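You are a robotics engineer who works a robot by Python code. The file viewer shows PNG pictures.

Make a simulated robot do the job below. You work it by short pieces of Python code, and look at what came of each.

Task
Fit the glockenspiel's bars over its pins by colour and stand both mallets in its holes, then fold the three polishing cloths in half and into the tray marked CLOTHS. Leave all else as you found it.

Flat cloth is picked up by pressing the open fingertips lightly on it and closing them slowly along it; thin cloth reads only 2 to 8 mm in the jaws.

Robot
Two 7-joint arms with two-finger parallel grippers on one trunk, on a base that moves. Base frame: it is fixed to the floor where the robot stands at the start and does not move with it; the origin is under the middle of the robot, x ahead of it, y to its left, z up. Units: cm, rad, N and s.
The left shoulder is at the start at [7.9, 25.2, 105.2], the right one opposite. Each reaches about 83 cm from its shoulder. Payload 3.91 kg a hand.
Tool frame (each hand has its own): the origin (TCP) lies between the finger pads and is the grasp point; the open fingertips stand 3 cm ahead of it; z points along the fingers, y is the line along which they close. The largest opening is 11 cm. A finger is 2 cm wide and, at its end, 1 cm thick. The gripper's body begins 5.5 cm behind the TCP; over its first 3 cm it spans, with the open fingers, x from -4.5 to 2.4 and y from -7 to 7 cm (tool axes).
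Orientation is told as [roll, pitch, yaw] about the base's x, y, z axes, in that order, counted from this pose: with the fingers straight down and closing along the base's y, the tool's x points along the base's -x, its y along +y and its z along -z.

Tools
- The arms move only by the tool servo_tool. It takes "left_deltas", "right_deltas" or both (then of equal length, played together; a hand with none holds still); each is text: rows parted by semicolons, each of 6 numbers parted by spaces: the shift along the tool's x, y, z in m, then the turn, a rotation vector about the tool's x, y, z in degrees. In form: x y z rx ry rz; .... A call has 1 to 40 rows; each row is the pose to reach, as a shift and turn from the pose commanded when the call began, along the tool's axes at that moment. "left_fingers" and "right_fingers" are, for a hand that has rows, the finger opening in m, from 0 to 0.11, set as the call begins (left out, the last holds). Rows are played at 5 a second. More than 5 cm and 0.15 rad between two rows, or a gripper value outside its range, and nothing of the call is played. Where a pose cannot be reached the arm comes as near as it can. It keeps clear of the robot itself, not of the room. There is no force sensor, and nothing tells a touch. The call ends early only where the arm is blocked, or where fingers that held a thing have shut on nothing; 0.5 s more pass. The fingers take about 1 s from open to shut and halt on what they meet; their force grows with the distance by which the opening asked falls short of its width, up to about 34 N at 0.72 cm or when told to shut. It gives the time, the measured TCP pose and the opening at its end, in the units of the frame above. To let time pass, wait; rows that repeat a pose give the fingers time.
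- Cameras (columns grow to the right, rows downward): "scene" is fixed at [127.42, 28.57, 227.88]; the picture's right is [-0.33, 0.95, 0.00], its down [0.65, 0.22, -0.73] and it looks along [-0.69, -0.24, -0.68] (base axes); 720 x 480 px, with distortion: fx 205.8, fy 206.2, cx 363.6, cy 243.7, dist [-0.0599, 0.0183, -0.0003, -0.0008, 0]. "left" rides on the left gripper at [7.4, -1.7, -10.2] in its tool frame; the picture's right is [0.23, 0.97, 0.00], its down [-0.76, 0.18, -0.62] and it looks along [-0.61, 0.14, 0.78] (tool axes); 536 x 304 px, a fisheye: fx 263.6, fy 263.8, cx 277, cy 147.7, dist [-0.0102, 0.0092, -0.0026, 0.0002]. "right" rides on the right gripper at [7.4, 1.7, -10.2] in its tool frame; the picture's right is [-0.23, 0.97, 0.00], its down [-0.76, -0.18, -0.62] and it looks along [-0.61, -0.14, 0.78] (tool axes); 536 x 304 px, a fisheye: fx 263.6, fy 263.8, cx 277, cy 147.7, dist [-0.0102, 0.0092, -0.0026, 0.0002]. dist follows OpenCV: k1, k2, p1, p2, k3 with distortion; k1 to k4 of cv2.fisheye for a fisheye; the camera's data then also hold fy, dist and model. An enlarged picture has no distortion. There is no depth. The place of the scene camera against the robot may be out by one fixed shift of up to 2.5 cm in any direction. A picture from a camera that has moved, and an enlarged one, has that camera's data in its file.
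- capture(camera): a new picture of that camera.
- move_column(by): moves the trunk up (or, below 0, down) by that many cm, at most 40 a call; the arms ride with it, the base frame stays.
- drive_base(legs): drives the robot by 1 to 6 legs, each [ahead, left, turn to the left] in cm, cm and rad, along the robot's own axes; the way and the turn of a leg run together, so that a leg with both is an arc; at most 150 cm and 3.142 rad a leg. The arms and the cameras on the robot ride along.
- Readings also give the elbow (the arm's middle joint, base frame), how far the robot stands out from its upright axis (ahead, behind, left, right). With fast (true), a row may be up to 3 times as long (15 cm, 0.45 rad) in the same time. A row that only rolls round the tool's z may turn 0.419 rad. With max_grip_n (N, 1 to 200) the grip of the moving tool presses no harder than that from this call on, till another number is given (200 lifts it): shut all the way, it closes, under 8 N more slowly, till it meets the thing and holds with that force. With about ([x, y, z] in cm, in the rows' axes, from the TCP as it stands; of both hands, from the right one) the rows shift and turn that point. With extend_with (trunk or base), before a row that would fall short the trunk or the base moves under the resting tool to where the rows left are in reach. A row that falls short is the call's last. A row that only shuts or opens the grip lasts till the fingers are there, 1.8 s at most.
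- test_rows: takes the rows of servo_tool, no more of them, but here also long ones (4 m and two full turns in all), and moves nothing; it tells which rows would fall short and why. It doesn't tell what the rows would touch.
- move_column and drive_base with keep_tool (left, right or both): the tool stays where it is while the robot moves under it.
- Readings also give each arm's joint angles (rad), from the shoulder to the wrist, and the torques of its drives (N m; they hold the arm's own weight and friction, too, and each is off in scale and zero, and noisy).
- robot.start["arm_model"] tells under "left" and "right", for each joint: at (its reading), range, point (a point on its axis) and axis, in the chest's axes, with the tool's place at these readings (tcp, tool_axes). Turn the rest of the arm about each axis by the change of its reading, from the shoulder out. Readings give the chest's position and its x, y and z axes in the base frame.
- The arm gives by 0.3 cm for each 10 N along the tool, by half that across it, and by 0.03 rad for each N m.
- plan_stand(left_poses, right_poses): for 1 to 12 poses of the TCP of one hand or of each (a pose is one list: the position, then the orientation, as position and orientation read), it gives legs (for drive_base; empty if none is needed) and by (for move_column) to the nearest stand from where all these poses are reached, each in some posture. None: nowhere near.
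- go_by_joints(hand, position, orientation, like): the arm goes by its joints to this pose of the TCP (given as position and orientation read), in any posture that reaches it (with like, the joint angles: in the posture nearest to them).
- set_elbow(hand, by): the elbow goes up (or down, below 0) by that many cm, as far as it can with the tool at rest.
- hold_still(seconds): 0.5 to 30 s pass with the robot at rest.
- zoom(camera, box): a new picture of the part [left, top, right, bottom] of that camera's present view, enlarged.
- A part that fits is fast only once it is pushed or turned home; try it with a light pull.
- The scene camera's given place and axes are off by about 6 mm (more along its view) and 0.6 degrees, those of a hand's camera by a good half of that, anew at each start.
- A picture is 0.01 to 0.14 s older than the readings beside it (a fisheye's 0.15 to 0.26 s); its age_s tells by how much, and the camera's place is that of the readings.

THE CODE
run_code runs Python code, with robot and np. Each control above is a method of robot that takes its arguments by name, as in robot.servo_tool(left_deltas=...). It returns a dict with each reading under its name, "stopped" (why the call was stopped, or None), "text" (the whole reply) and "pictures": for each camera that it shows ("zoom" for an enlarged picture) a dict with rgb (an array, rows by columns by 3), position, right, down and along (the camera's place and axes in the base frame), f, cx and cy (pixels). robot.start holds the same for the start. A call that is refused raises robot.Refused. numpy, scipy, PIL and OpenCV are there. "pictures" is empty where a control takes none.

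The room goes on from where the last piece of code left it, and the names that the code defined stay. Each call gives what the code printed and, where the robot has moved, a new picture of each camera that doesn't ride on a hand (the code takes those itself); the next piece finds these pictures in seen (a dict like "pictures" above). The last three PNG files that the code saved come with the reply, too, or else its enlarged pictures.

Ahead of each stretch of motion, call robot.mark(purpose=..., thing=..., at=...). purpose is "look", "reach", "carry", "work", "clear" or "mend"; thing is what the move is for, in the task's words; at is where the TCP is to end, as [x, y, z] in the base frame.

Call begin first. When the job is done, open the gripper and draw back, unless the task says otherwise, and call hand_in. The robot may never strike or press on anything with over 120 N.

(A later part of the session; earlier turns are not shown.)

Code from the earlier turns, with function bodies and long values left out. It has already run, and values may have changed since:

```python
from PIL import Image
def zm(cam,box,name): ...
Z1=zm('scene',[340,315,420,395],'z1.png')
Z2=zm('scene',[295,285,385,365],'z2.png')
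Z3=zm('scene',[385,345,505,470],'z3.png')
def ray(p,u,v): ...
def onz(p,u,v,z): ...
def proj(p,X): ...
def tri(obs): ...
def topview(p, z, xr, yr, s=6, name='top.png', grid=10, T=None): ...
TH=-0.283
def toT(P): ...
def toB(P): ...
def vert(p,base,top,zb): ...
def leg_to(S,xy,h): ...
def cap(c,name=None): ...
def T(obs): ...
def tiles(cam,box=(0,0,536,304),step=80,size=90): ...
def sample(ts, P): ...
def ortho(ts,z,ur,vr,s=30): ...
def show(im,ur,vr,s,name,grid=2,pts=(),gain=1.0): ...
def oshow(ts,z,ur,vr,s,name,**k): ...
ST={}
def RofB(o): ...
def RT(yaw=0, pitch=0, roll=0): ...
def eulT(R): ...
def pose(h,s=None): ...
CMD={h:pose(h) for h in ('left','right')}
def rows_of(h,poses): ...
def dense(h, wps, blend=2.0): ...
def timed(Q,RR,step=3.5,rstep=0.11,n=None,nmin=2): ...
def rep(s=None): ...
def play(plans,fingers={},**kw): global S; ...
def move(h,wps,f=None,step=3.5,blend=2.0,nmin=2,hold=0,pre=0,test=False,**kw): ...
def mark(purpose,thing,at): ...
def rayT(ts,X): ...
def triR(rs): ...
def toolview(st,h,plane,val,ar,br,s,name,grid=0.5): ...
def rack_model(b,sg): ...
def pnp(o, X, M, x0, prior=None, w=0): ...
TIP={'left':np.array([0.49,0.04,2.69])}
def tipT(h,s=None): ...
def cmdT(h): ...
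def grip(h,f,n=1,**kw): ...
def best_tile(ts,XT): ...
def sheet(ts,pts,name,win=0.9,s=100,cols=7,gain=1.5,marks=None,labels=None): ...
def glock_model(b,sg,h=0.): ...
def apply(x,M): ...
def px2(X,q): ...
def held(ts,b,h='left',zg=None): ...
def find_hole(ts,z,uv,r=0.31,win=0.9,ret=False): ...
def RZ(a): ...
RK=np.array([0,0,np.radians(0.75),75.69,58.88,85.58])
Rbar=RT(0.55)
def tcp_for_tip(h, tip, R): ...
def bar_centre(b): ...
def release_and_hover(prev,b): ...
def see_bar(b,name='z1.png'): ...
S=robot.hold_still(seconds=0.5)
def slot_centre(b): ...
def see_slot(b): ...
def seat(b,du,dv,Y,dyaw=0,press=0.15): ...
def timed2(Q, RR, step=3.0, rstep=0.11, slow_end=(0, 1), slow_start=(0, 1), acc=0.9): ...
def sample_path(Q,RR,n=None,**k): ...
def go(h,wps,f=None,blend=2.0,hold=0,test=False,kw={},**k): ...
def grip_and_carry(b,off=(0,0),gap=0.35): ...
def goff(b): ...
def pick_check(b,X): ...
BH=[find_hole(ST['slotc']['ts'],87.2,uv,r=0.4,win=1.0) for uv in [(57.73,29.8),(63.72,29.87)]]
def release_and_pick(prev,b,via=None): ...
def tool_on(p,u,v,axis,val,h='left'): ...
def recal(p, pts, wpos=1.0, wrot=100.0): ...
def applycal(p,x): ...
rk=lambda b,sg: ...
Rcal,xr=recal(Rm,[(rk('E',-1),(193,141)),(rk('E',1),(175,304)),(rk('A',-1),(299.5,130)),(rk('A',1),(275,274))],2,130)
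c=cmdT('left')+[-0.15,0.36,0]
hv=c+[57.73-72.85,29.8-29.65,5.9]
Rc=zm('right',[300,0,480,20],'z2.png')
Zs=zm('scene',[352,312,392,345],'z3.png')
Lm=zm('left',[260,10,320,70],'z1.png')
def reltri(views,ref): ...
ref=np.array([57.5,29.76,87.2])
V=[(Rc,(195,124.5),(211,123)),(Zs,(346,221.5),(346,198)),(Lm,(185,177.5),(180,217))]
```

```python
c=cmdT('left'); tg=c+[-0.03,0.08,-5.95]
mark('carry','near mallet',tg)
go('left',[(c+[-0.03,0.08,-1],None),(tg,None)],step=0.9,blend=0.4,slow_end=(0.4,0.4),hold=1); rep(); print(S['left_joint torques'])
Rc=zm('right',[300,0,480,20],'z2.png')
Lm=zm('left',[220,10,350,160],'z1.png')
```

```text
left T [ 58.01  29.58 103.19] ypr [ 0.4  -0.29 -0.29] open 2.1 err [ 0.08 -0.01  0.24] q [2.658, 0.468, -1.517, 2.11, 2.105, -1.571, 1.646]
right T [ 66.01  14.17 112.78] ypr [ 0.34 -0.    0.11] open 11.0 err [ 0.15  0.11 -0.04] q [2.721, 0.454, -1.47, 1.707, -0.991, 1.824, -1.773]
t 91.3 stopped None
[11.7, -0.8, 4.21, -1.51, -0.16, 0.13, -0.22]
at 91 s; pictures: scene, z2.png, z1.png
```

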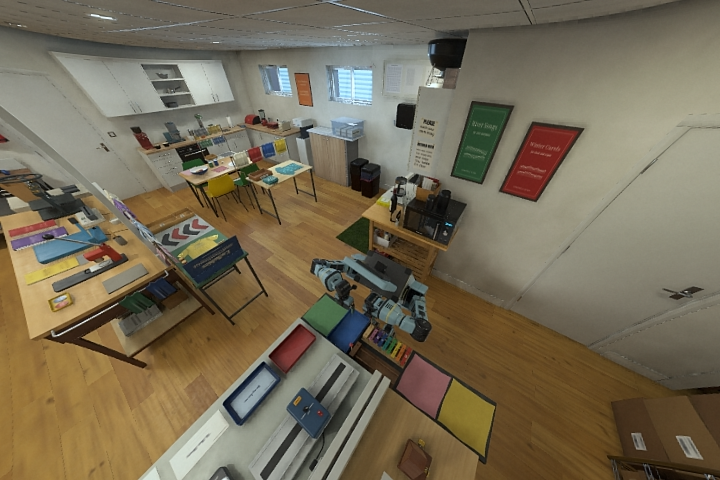

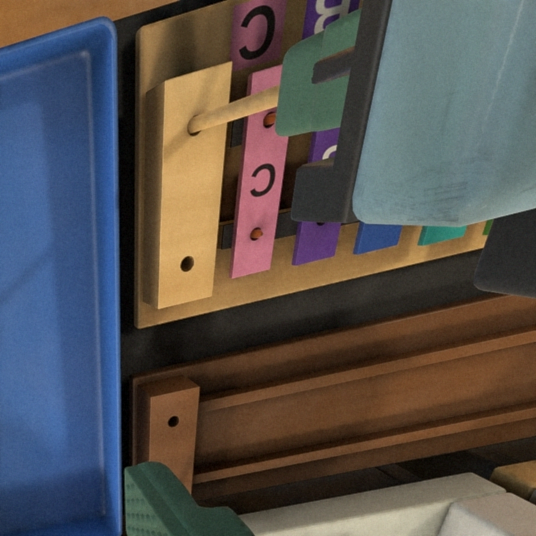

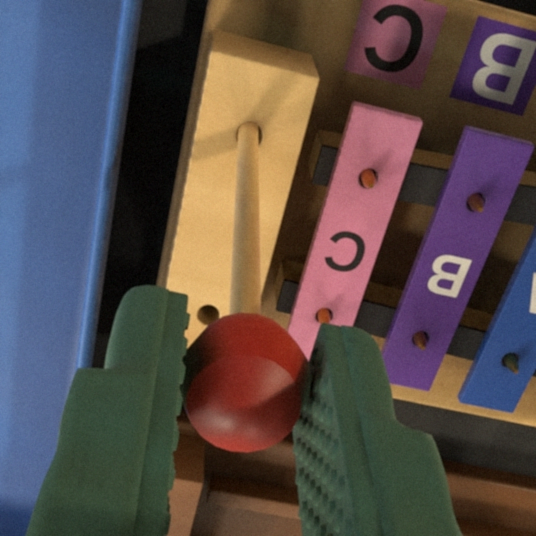

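```python
c=cmdT('left')
mark('clear','near mallet',c+[3,0,0])
grip('left',5.5)
tg=tcp_for_tip('left',[79.27,29.55,100.25],Rbar)
mark('reach','far mallet',tg)
go('left',[(c+[3,0,0.3],None),(tg,Rbar)],step=3.5,blend=2,slow_end=(1.0,0.9),hold=2); rep()
ST['m2']=dict(S=S,ts=tiles('left',(200,0,370,190)))
print(tipT('left'))
oshow(ST['m2']['ts'],101.55,(74,84),(25,34),70,'z1.png',gain=1.3,grid=0.5)
oshow(ST['m2']['ts'],87.2,(74,84),(25,34),70,'z2.png',gain=1.3,grid=0.5)
Zs=zm('scene',[340,312,395,365],'z3.png')
```

```text
left T [ 79.78  29.54 102.94] ypr [ 0.52  0.11 -0.11] open 5.48 err [ 0.1   0.06 -0.06] q [2.501, 0.258, -1.611, 1.278, 1.89, -1.717, 1.028]
right T [ 66.03  14.18 112.79] ypr [ 0.34 -0.    0.11] open 11.0 err [ 0.16  0.12 -0.03] q [2.721, 0.454, -1.47, 1.705, -0.991, 1.824, -1.773]
t 94.8 stopped None
[ 79.29  29.57 100.25]
at 95 s; pictures: scene, z1.png, z2.png, z3.png
```

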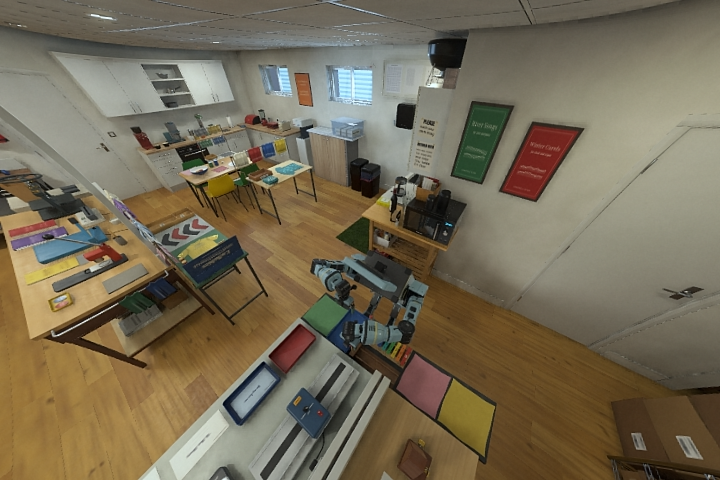

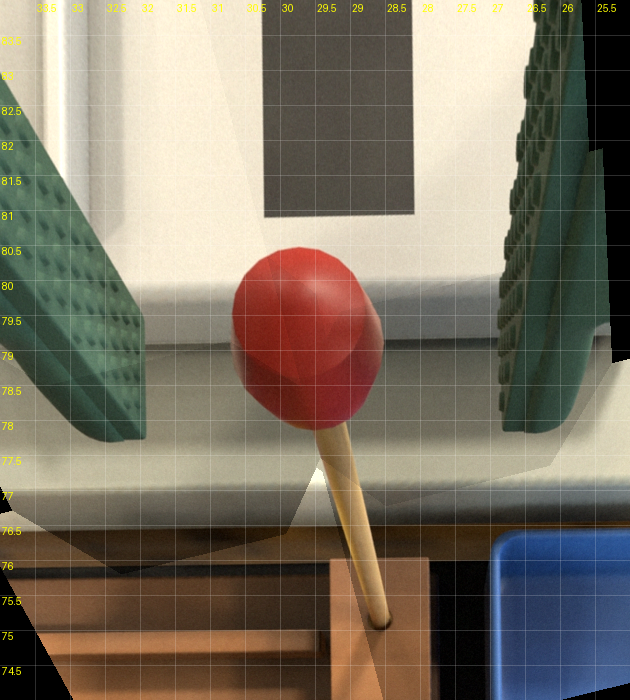

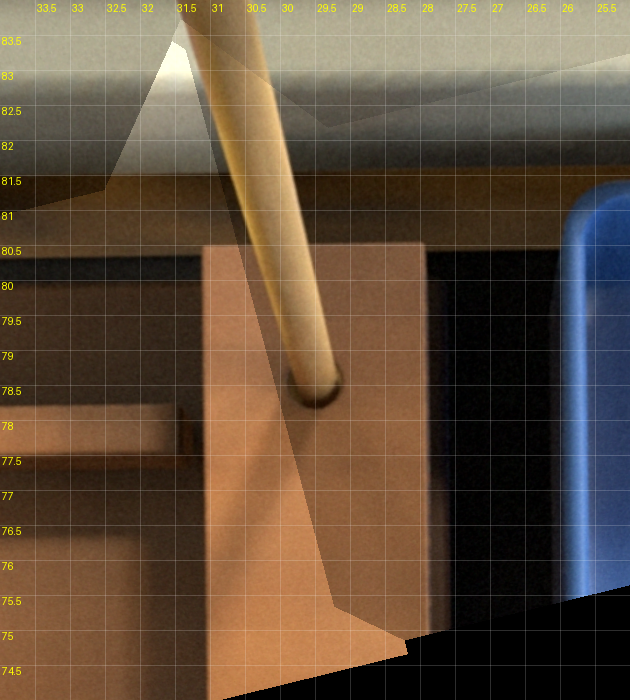

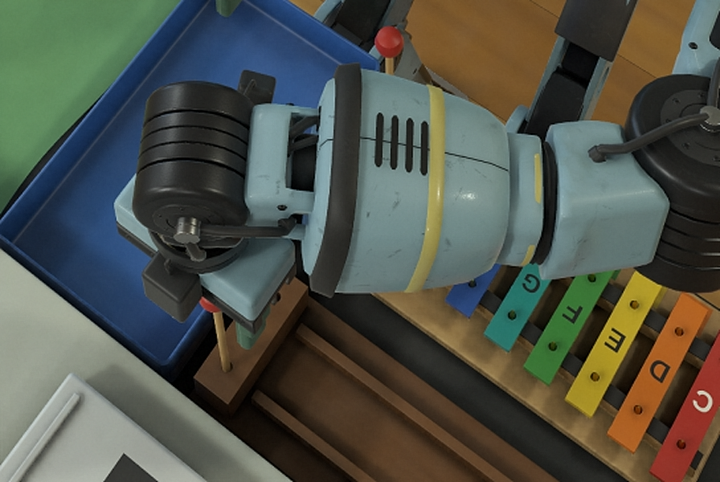

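```python
grip('left',0); print(S['left_opening'])
c=cmdT('left'); c2=c+[-0.5,-0.05,0]
hv=c2+[-15.15,0.27,5.0]
mark('carry','far mallet',hv-[0,0,4.9])
go('left',[(c2+[0,0,1],None),(c2+[0,0,5.6],None),(hv+[0,0,0.6],None),(hv,None)],step=3,blend=1.0,slow_start=(4.0,1.3),slow_end=(0.5,0.5),hold=2); rep()
Rc=zm('right',[320,0,430,20],'z2.png')
Zs=zm('scene',[352,312,392,345],'z3.png')
Lm=zm('left',[260,10,320,70],'z1.png')
```

```text
2.1
left T [ 64.15  29.73 107.98] ypr [0.4  0.11 0.11] open 2.1 err [ 0.12  0.02 -0.02] q [2.67, 0.428, -1.504, 1.829, 2.112, -1.712, 1.445]
right T [ 66.04  14.17 112.79] ypr [ 0.34 -0.    0.11] open 11.0 err [ 0.18  0.11 -0.03] q [2.721, 0.454, -1.471, 1.707, -0.993, 1.824, -1.773]
t 100.5 stopped None
at 101 s; pictures: scene, z2.png, z3.png, z1.png
```

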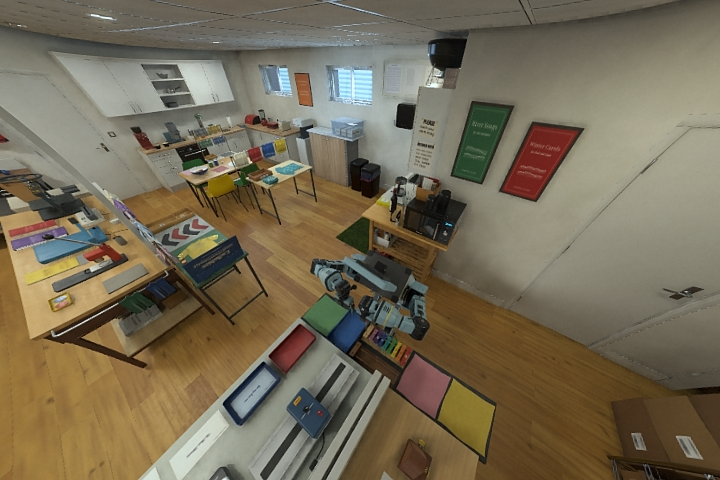

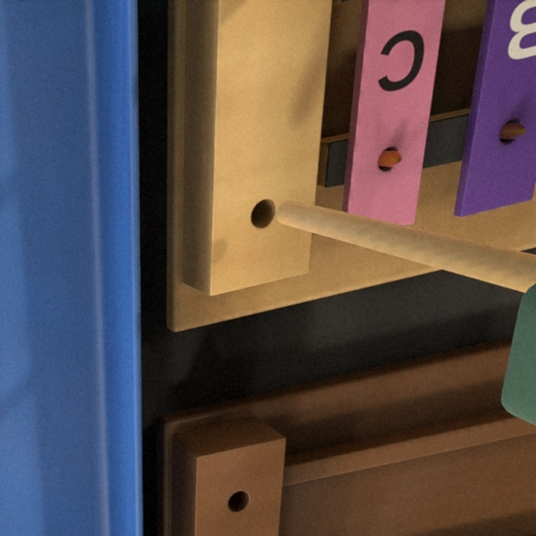

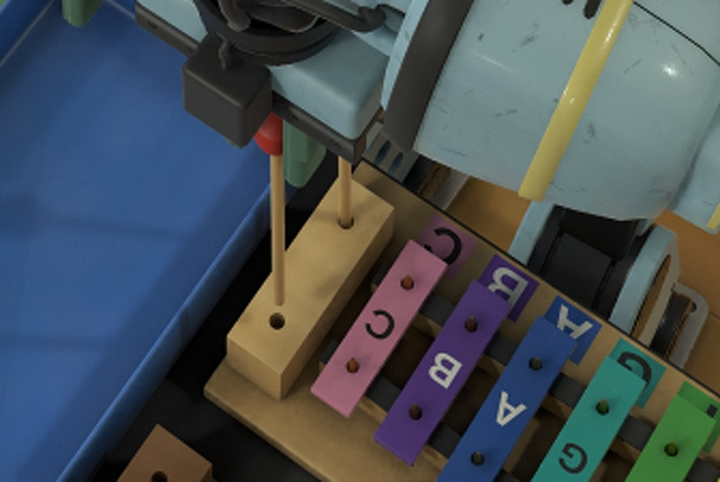

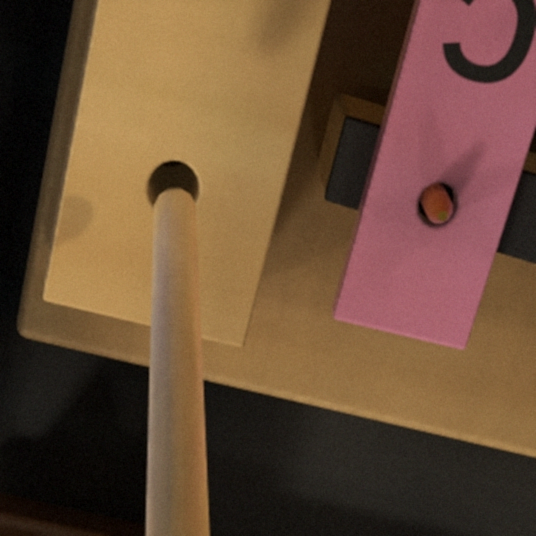

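```python
ref=np.array([63.48,29.83,87.2])
V=[(Rc,(262.5,214),(284.5,212)),(Zs,(277.5,321.5),(278.5,302)),(Lm,(174,185),(175,204))]
print(reltri(V,ref),reltri(V[1:],ref),reltri(V[::2],ref))
off=reltri(V,ref)[0]
if np.hypot(*off[:2])<0.4:
    c=cmdT('left'); dd=np.array([-off[0],-off[1],0]); tg=c+dd+[0,0,-5.0]
    mark('carry','far mallet',tg)
    go('left',[(c+dd+[0,0,-0.7],None),(tg,None)],step=0.9,blend=0.3,slow_end=(0.4,0.4),hold=1); rep(); print(S['left_joint torques'])
    Rc=zm('right',[320,0,430,20],'z2.png')
    Lm=zm('left',[220,10,350,160],'z1.png')
```

```text
(array([-0.16, -0.04,  1.83]), [0.034, 0.033, 0.002]) (array([-0.15, -0.05,  1.81]), [0.014, 0.014]) (array([-0.19, -0.04,  1.92]), [0.011, 0.011])
left T [ 64.33  29.73 102.97] ypr [0.52 0.11 0.11] open 2.1 err [ 0.14 -0.01 -0.03] q [2.601, 0.447, -1.562, 1.92, 2.032, -1.623, 1.477]
right T [ 66.04  14.17 112.78] ypr [ 0.34 -0.    0.11] open 11.0 err [ 0.18  0.11 -0.04] q [2.719, 0.454, -1.471, 1.709, -0.993, 1.822, -1.773]
t 102.2 stopped None
[14.98, 0.46, 6.52, -1.5, -0.09, 0.05, -0.23]
at 102 s; pictures: scene, z2.png, z1.png
```

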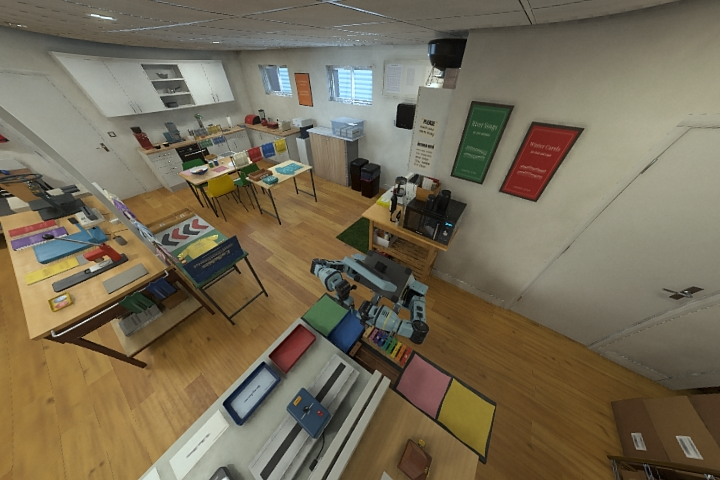

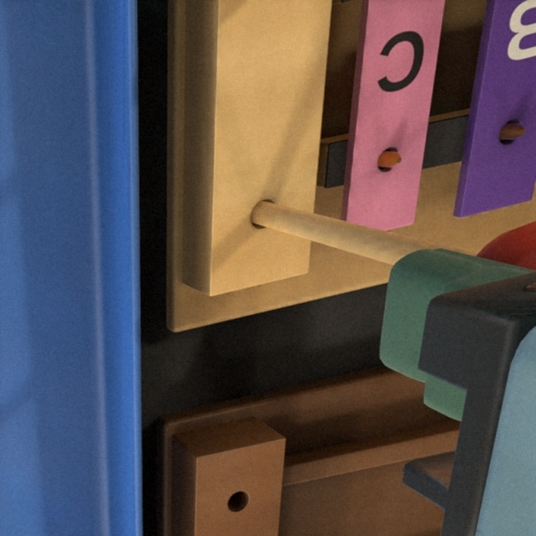

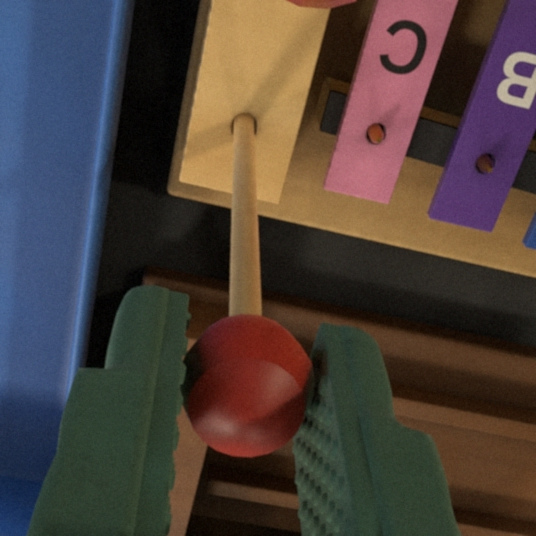

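```python
# scene camera tied to the left hand's frame, using the start picture Z1 and the known holes
def rk2(b,sg):
    X=apply(RK,rack_model(b,sg)); k=(58.88-X[1])/25.2
    return X+[-0.17*k,-0.09*k,0]
obs=dict(E1=(258,201),E2=(226,250),A1=(283,225),A2=(256,265),C1=(314,238),C2=(279,293),c1=(335,267),c2=(311,307),G1=(365,284),D1=(396,301),B1=(421,330),F1=(453,348),F2=(426,403))
pts=[(rk2(k[0],-1 if k[1]=='1' else 1),uv) for k,uv in obs.items()]+[(BH[0][0],(305,72)),(BH[1][0],(277,112))]
_,XS=recal(Z1,pts,0.7,100)
SC0=[applycal(z,XS) for z in (Z1,Z2,Z3)]
oshow([SC0[1]],82.45,(48,88),(-24,32),20,'z1.png',grid=2);
oshow([SC0[2]],82.45,(48,88),(58,120),18,'z2.png',grid=2);
ST['R2']=dict(S=S,ts=tiles('right',(50,0,400,170),step=110,size=130)+[robot.zoom(camera='right',box=[200,0,380,20])['pictures']['zoom'],robot.zoom(camera='right',box=[60,0,240,20])['pictures']['zoom']])
oshow([applycal(t,xr) for t in ST['R2']['ts']],82.45,(48,88),(-24,32),20,'z3.png',grid=2);
for k in ['pickA','seatA','seatc','m1','m2']: print(k,toT(ST[k]['S']['left_position']),toT(ST[k]['S']['left_elbow']),toT(ST[k]['S']['chest position']))
print(S['text'])
```

```text
recal [ 1.61 -0.42  0.89] [0.29 0.82 0.13] res cm [0.08 0.15 0.16 0.2  0.14 0.16 0.13 0.03 0.03 0.08 0.05 0.04 0.04 0.03 0.07]
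pickA [76.32 37.17 87.33] [ 59.99  63.06 110.1 ] [ 29.48  22.47 106.21]
seatA [61.19 41.08 88.05] [ 54.06  70.92 110.8 ] [ 29.44  22.49 106.34]
seatc [61.27 33.89 88.07] [ 58.96  64.33 111.72] [ 29.46  22.49 106.24]
m1 [ 73.35  29.01 102.9 ] [ 59.96  56.71 118.48] [ 29.48  22.49 106.21]
m2 [ 79.78  29.54 102.94] [ 61.52  53.8  116.5 ] [ 29.48  22.47 106.23]
t: 102.2
left_position: [70.07, 10.59, 102.97]
left_orientation: [0.002, 0.002, -0.274]
left_opening: 2.1
left_joint angles: [2.601, 0.447, -1.562, 1.92, 2.032, -1.623, 1.477]
left_joint torques: [14.98, 0.46, 6.52, -1.5, -0.09, 0.05, -0.23]
left_elbow: [72.88, 41.19, 119.09]
right_position: [67.37, -4.83, 112.78]
right_orientation: [0.002, 0.0, -0.277]
right_opening: 11.0
right_joint angles: [2.719, 0.454, -1.471, 1.709, -0.993, 1.822, -1.773]
right_joint torques: [15.71, -0.71, 5.71, -3.28, 0.13, 0.03, 0.02]
right_elbow: [51.6, -29.68, 122.5]
left joints allow a turn about the tool's z of: [4.538, -1.571]
trunk travel left (down, up): [-31.4, 20.1]
robot x, y, heading: [28.71, 14.82, -0.267]
stands out: [47.0, 31.0, 42.0, 43.0]
chest position: [34.57, 13.37, 106.33]
chest axes: [[0.8109, -0.2202, -0.5422], [0.2621, 0.9651, 0.0], [0.5233, -0.1421, 0.8402]]
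at 102 s; pictures: z1.png, z2.png, z3.png
```

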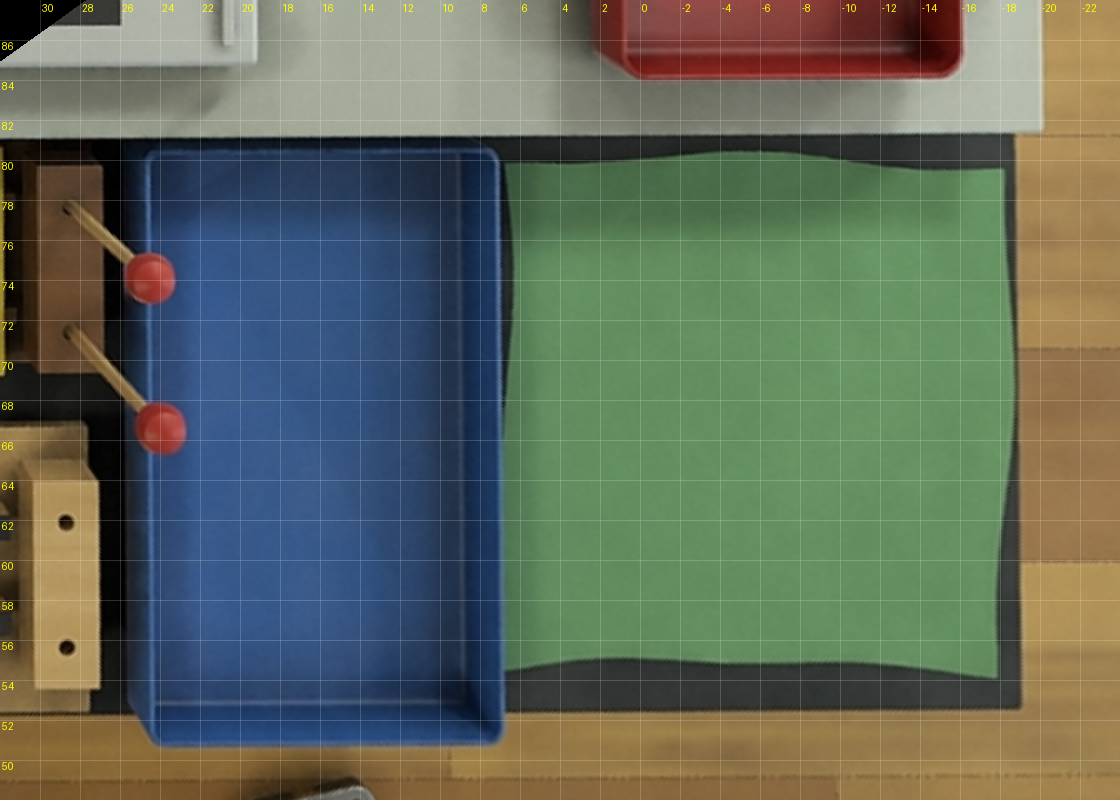

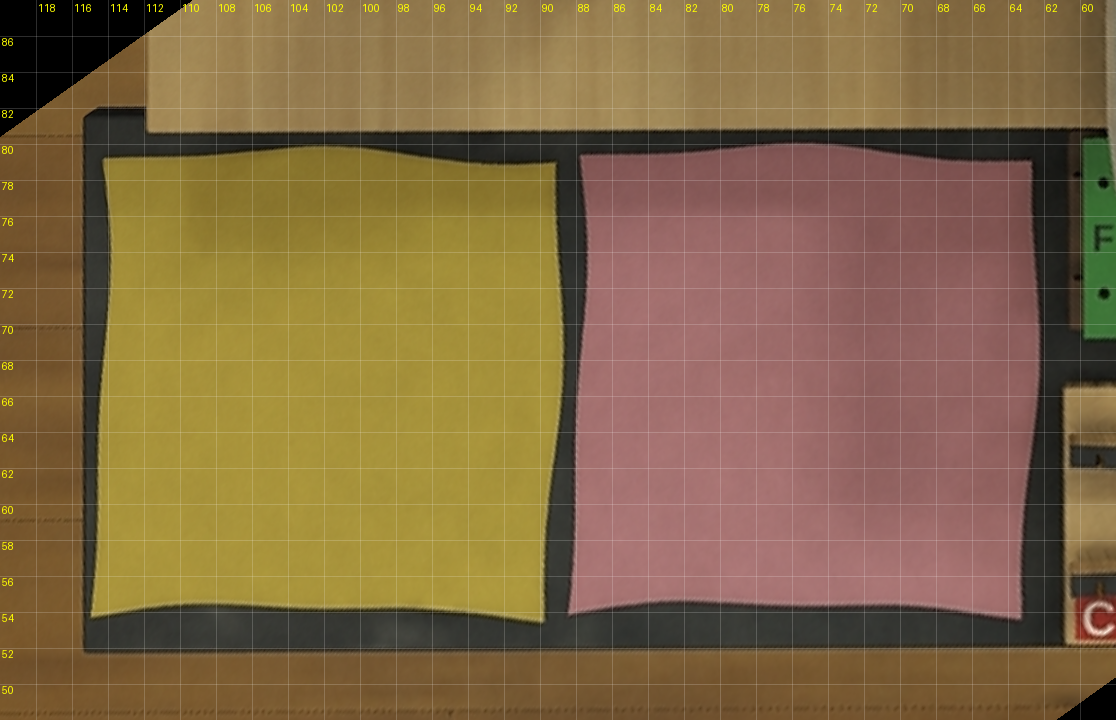

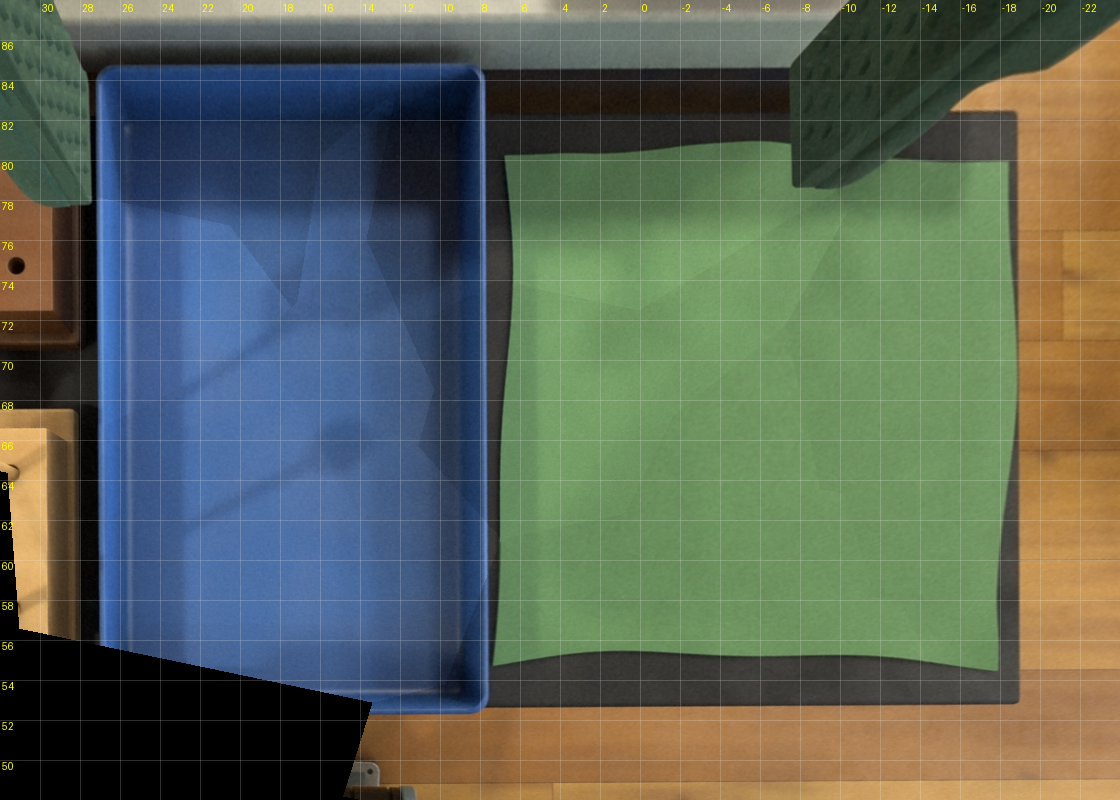

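```python
ks=['L4','L5','slotE','slotD','slotC']
w=250; I=Image.new('RGB',(w*5,w))
for i,k in enumerate(ks):
    X=np.array([54.0,63.3,82.5])
    im=ortho([best_tile(ST[k]['ts'],X)],82.5,(52.75,55.25),(62.05,64.55),100)
    I.paste(Image.fromarray(im),(i*w,0)); print(k,toT(ST[k]['ts'][0]['position']))
I.save('z1.png')
ks=['L1','L2','L3','pickB','pickD']
I=Image.new('RGB',(w*5,w))
for i,k in enumerate(ks):
    X=np.array([79.3,62.8,82.5])
    im=ortho([best_tile(ST[k]['ts'],X)],82.5,(78.05,80.55),(61.55,64.05),100)
    I.paste(Image.fromarray(im),(i*w,0)); print(k,toT(ST[k]['ts'][0]['position']))
I.save('z2.png')
```

```text
L4 [ 53.61  46.42 101.52]
L5 [53.63 46.69 99.71]
slotE [53.81 50.25 99.96]
slotD [53.73 53.92 99.82]
slotC [53.74 57.54 99.81]
L1 [ 56.39  44.35 117.96]
L2 [ 67.99  56.96 102.02]
L3 [68.77 57.1  97.42]
pickB [68.85 53.6  99.07]
pickD [68.91 49.89 97.46]
at 102 s; pictures: z1.png, z2.png
```

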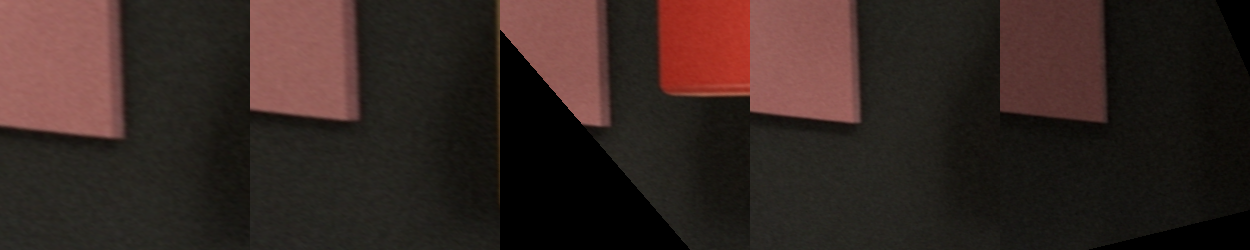

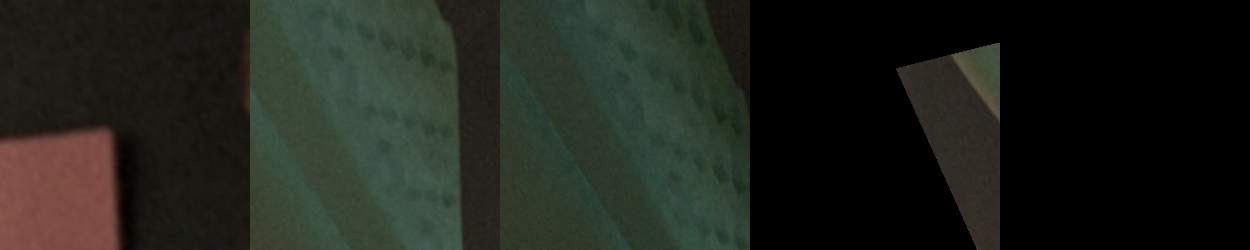

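```python
c=cmdT('left')
mark('clear','far mallet',c+[0,0,18])
grip('left',5.2)
old={h:pose(h) for h in CMD}
S=robot.move_column(by=18); print(S['text'])
def resync(old):
    for h in CMD:
        p,R=pose(h); dR=R@old[h][1].T
        CMD[h]=(p-(old[h][0]-CMD[h][0]),R@old[h][1].T@CMD[h][1])
resync(old); rep()
Zs=zm('scene',[350,310,420,380],'z1.png')
```

```text
t: 105.8
left_position: [70.22, 10.55, 120.77]
left_orientation: [0.0, 0.003, -0.271]
left_opening: 5.19
left_joint angles: [1.948, 0.38, -1.295, 1.731, 1.785, -1.874, 1.4]
left_joint torques: [17.6, 0.3, 7.52, 0.13, 0.02, 0.02, -0.23]
left_elbow: [70.11, 39.9, 130.09]
right_position: [67.51, -4.91, 130.59]
right_orientation: [0.003, 0.004, -0.277]
right_opening: 11.0
right_joint angles: [2.126, 0.367, -1.253, 1.518, -1.241, 2.007, -1.85]
right_joint torques: [18.5, -0.27, 6.27, -0.65, 0.25, 0.09, -0.05]
right_elbow: [50.51, -26.7, 135.7]
trunk travel left (down, up): [-49.4, 2.1]
robot x, y, heading: [28.73, 14.82, -0.267]
stands out: [47.0, 28.0, 41.0, 42.0]
chest position: [28.87, 14.89, 124.51]
chest axes: [[0.9429, -0.256, -0.2132], [0.2621, 0.9651, 0.0001], [0.2057, -0.056, 0.977]]
left T [ 64.48  29.74 120.77] ypr [0.69 0.17 0.  ] open 5.19 err [ 0.12 -0.01 -0.04] q [1.948, 0.38, -1.295, 1.731, 1.785, -1.874, 1.4]
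right T [ 66.2   14.14 130.59] ypr [0.34 0.23 0.17] open 11.0 err [ 0.18  0.11 -0.03] q [2.126, 0.367, -1.253, 1.518, -1.241, 2.007, -1.85]
t 105.8 stopped None
at 106 s; pictures: scene, z1.png
```

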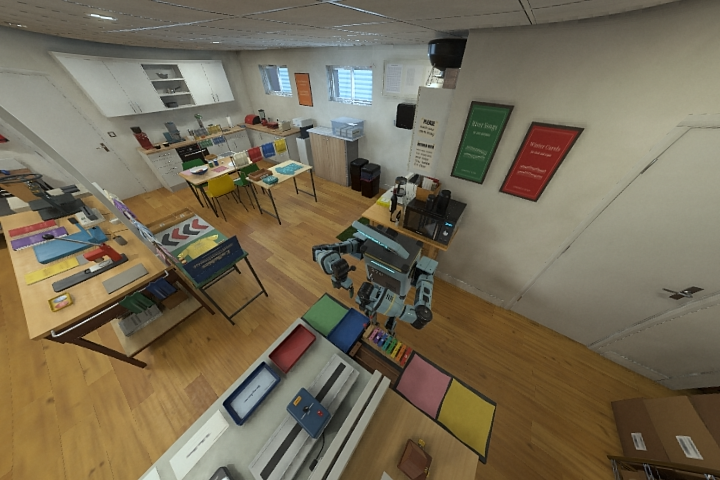

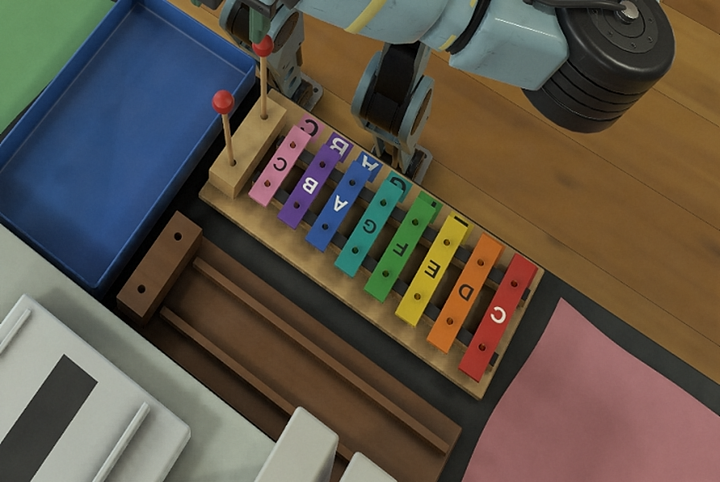

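```python
TIP['right']=np.array([0.,0.,3.0])
def robT(s=None):
    x,y,h=(s or S)['robot x, y, heading']; return toT([x,y,0])[:2],np.degrees(h-TH)
print(robT())
def test2(seq,stand):
    r,_=robT(); sh=np.array([r[0]-stand[0],r[1]-stand[1],0])
    a={}
    for h in ('left','right'):
        a[h+'_deltas']=rows_of(h,[(toB(np.array(s[h][0],float)+sh),s[h][1]) for s in seq])
    try: return robot.test_rows(**a)['text']
    except robot.Refused as e: return 'REFUSED '+str(e)
def pair(far,v,z,roll=0,uf=77.5,un=57.5):
    near='left' if far=='right' else 'right'
    R=RT(0.5,0,roll)
    return {far:([uf,v,z],R),near:([un,v,z],R)}
for far in ('left','right'):
    print('==== far',far)
    for ur in (28,32):
        print(ur,'pink',test2([pair(far,75,112),pair(far,75,85.5),pair(far,75,120)],(ur,75)))
        print(ur,'tray',test2([pair(far,8,120),pair(far,22,120),pair(far,22,99),pair(far,12,87,30),pair(far,5,100),pair(far,-5.7,85.5),pair(far,-5.7,104)],(ur,8)))
```

```text
(array([23.45, 22.25]), np.float64(0.9167324722093148))
==== far left
28 pink every row is in reach
28 tray left hand would fall short: row 6, 7 (row 6: the arm would meet the robot's body; short by 4.5 cm and 0.0 rad; no clear posture reaches the last pose from here; it does with the base 10.0 cm ahead and 0.0 to the left; it does with the tool turned by [-0.244, 0.07, 0.0] rad about the base axes; with extend_with the robot looks for a place from which the rows are in reach)
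32 pink every row is in reach
32 tray left hand would fall short: row 6 (row 6: the arm would meet the robot's body; short by 1.2 cm and 0.0 rad; another posture of the arm reaches the last pose; with extend_with the robot looks for a place from which the rows are in reach)
==== far right
28 pink right hand would fall short: row 1 (row 1: the arm would meet the other arm; short by 11.7 cm and 0.0 rad; another posture of the arm reaches the last pose; with extend_with the robot looks for a place from which the rows are in reach)
28 tray left hand would fall short: row 1 (row 1: the arm would meet the other arm; short by 7.7 cm and 0.0 rad; another posture of the arm reaches the last pose; with extend_with the robot looks for a place from which the rows are in reach)
right hand would fall short: row 1, 2, 3 (row 1: the arm would meet the other arm; short by 6.7 cm and 0.0 rad; another posture of the arm reaches the last pose; with extend_with the robot looks for a place from which the rows are in reach)
32 pink right hand would fall short: row 1 (row 1: the arm would meet the other arm; short by 10.3 cm and 0.0 rad; another posture of the arm reaches the last pose; with extend_with the robot looks for a place from which the rows are in reach)
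32 tray left hand would fall short: row 1 (row 1: the arm would meet the other arm; short by 9.7 cm and 0.0 rad; another posture of the arm reaches the last pose; with extend_with the robot looks for a place from which the rows are in reach)
right hand would fall short: row 1 (row 1: the arm would meet the other arm; short by 5.9 cm and 0.0 rad; another posture of the arm reaches the last pose; with extend_with the robot looks for a place from which the rows are in reach)
at 106 s; pictures: scene
```

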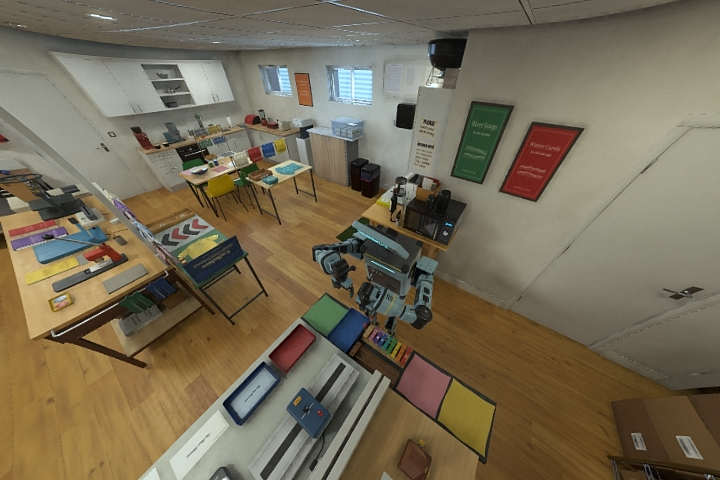

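```python
def test3(seq,stand):
    r,hd=robT(); Rr=RZ(hd-stand[2])
    a={}
    for h in ('left','right'):
        a[h+'_deltas']=rows_of(h,[(toB(Rr@(np.array(s[h][0],float)-[stand[0],stand[1],0])+[r[0],r[1],0]),Rr@s[h][1]) for s in seq])
    try: return robot.test_rows(**a)['text'][:330]
    except robot.Refused as e: return 'REFUSED '+str(e)
P=lambda *a:pair('left',*a)
for st in [(32,4,0),(31,6,0),(30,8,-10),(30,12,-15),(32,10,-10),(28,14,-20)]:
    print(st,'tray',test3([P(st[1],120),P(22,120),P(23.5,96),P(13.5,87,30),P(9,95,20),P(-5.7,100),P(-5.7,85.5),P(-5.7,104)],st))
for st in [(32,73,0),(30,77,-10),(30,80,-10)]:
    print(st,'pink',test3([P(75,112),P(75,85.5),P(75,122)],st))
```

```text
(32, 4, 0) tray right hand would fall short: row 2, 3 (row 2: the arm would meet the robot's body; short by 2.3 cm and 0.0 rad; another posture of the arm reaches the last pose; with extend_with the robot looks for a place from which the rows are in reach)
(31, 6, 0) tray every row is in reach
(30, 8, -10) tray right hand would fall short: row 2, 3 (row 2: the arm would meet the robot's body; short by 3.1 cm and 0.0 rad; another posture of the arm reaches the last pose; with extend_with the robot looks for a place from which the rows are in reach)
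(30, 12, -15) tray right hand would fall short: row 2, 3 (row 2: the arm would meet the robot's body; short by 1.3 cm and 0.0 rad; another posture of the arm reaches the last pose; with extend_with the robot looks for a place from which the rows are in reach)
(32, 10, -10) tray right hand would fall short: row 2, 3 (row 2: the arm would meet the robot's body; short by 4.0 cm and 0.0 rad; another posture of the arm reaches the last pose; with extend_with the robot looks for a place from which the rows are in reach)
(28, 14, -20) tray right hand would fall short: row 2, 3 (row 2: the arm would meet the robot's body; short by 2.0 cm and 0.0 rad; another posture of the arm reaches the last pose; with extend_with the robot looks for a place from which the rows are in reach)
(32, 73, 0) pink every row is in reach
(30, 77, -10) pink every row is in reach
(30, 80, -10) pink every row is in reach
at 106 s; pictures: scene
```

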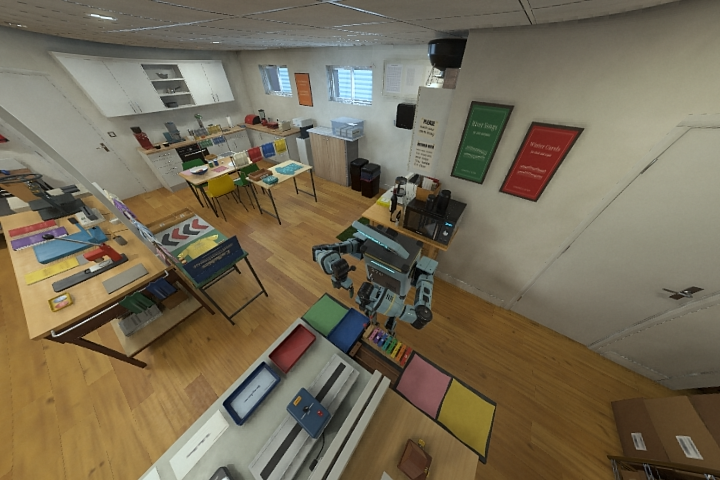

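```python
def drive(stand):
    global S
    old={h:pose(h) for h in CMD}; x0,y0,h0=S['robot x, y, heading']
    S=robot.drive_base(legs=[leg_to(S,toB([stand[0],stand[1],0]),TH+np.radians(stand[2]))])
    if S['stopped']: print('STOPPED',S['text'])
    for h in CMD:
        p,R=pose(h); dR=R@old[h][1].T
        CMD[h]=(p-dR@(old[h][0]-CMD[h][0]),dR@CMD[h][1])
    print('stand',robT()); rep()
mark('reach','pink cloth',[77.5,75.3,85.4])
drive((30,74,0.5))
def wide(cam):
    return tiles(cam,(40,0,500,200),step=110,size=130)+[robot.zoom(camera=cam,box=b)['pictures']['zoom'] for b in ([90,0,270,20],[190,0,370,20],[290,0,470,20])]
ST['Lp']=dict(S=S,ts=wide('left')); ST['Rp']=dict(S=S,ts=wide('right'))
oshow(ST['Lp']['ts'],82.6,(50,86),(54,94),24,'z1.png',grid=2);
oshow(ST['Rp']['ts'],82.6,(50,86),(54,94),24,'z2.png',grid=2);
```

```text
stand (array([30.08, 73.47]), np.float64(0.2291831180523263))
left T [ 70.83  80.31 120.96] ypr [0.11 0.   0.11] open 5.19 err [ 0.12 -0.01 -0.04] q [1.95, 0.38, -1.295, 1.735, 1.787, -1.876, 1.401]
right T [ 72.43  64.69 130.78] ypr [-0.4  -0.11  0.23] open 11.0 err [ 0.18  0.11 -0.03] q [2.129, 0.367, -1.251, 1.52, -1.241, 2.007, -1.848]
t 111.1 stopped None
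at 111 s; pictures: scene, z1.png, z2.png
```

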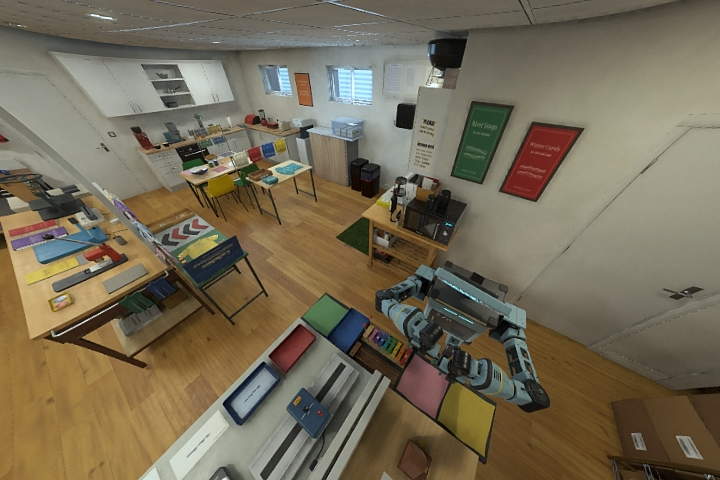

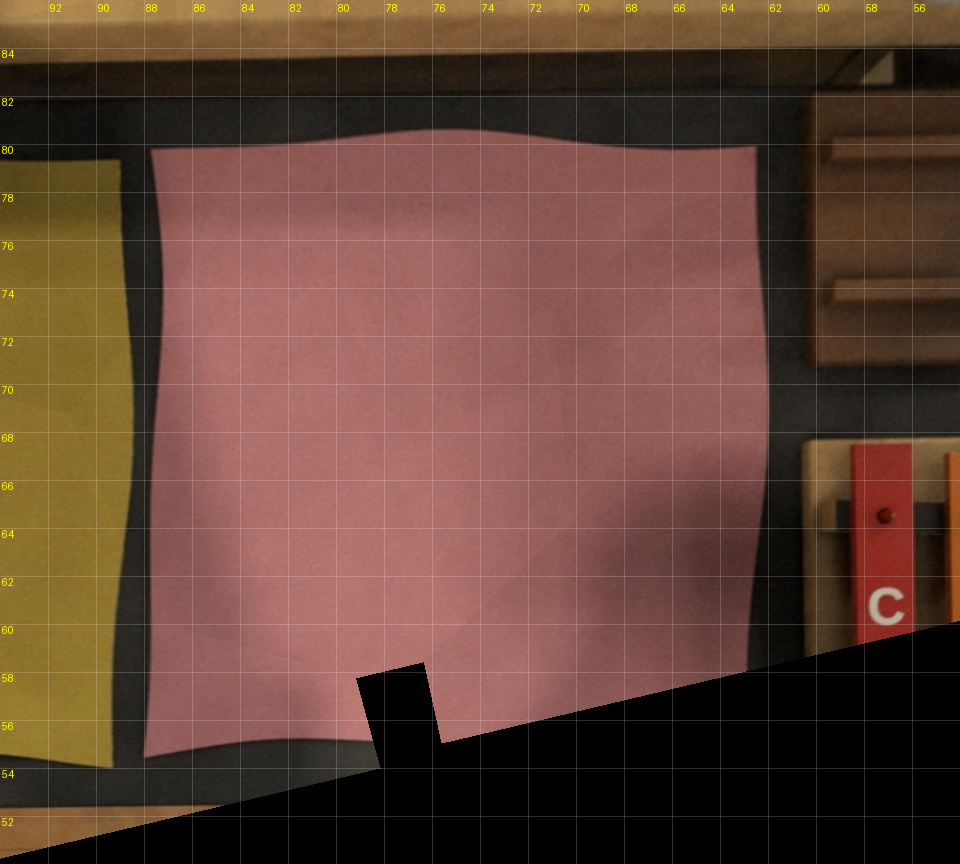

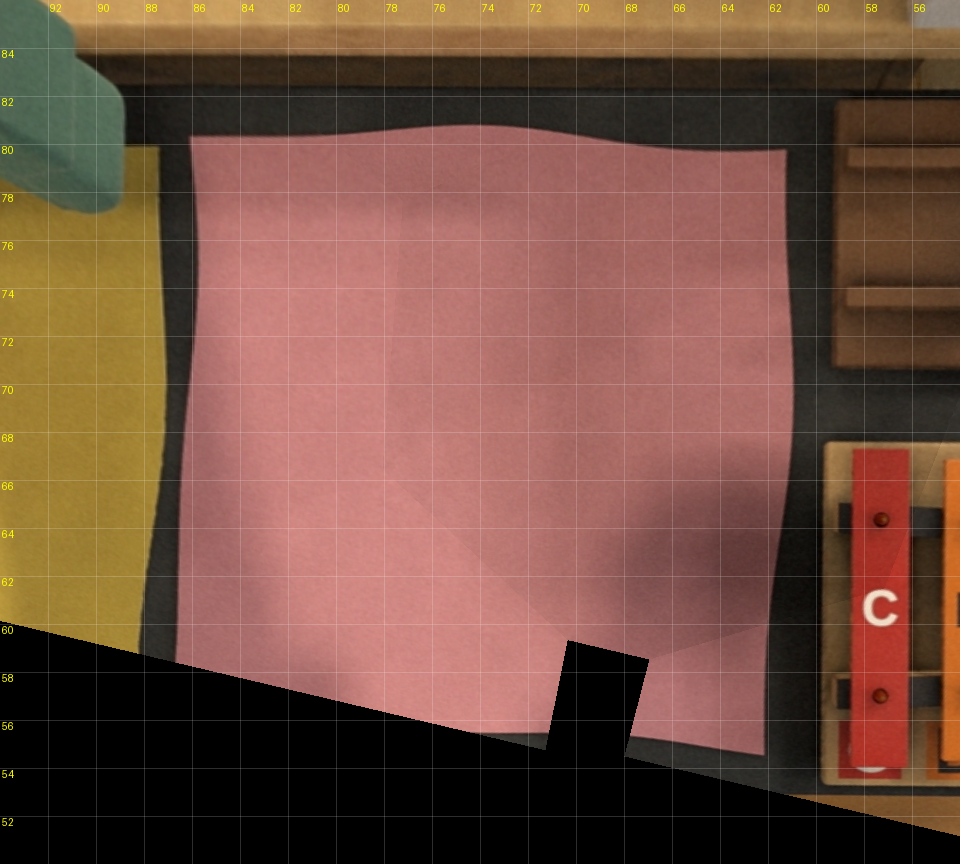

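```python
def go2(WL,WR,f=None,blend=3.0,hold=0,test=False,check=True,kw={},**k):
    D={'left':dense('left',WL,blend),'right':dense('right',WR,blend)}
    n=max(sample_path(*D[h],**k)[1] for h in D)
    pl={h:sample_path(*D[h],n=n,**k)[0] for h in D}
    pl={h:ps+[ps[-1]]*hold for h,ps in pl.items()}
    if test or check:
        txt=robot.test_rows(**{h+'_deltas':rows_of(h,ps) for h,ps in pl.items()})['text']
        if test or 'every row' not in txt: print(n,'rows:',txt); return None
    return play(pl,{} if f is None else {'left':f,'right':f},**kw)
Rc0=RT(-0.5)
WL=[([77.9,80,106],Rc0),([77.9,75.0,89],Rc0)]
WR=[([58.5,67,116],Rc0),([57.6,75.0,89.3],Rc0)]
mark('reach','pink cloth',[77.9,75,85.3])
go2(WL,WR,f=5.2,step=4.5,blend=8,slow_end=(1,1),hold=2); rep()
ST['Lp2']=dict(S=S,ts=tiles('left',(40,0,520,200),step=110,size=130)); ST['Rp2']=dict(S=S,ts=tiles('right',(20,0,500,200),step=110,size=130))
oshow(ST['Lp2']['ts'],82.6,(66,86),(56,92),28,'z1.png',grid=2);
oshow(ST['Rp2']['ts'],82.6,(48,68),(56,92),28,'z2.png',grid=2);
print(toT(S['left_elbow']),toT(S['right_elbow']))
Zs=zm('scene',[370,300,510,440],'z3.png')
```

```text
left T [77.96 75.01 88.91] ypr [-0.57  0.29  0.  ] open 5.19 err [ 0.06  0.01 -0.09] q [1.527, 0.166, -1.696, 1.307, 1.37, -1.349, 1.162]
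right T [57.7  75.09 89.28] ypr [-0.46  0.    0.  ] open 5.19 err [ 0.1   0.09 -0.02] q [1.637, 0.134, -1.946, 1.97, -1.869, 1.271, -1.216]
t 115.1 stopped None
[ 63.82 101.34 115.3 ] [ 64.82  46.75 118.2 ]
at 115 s; pictures: scene, z1.png, z2.png, z3.png
```

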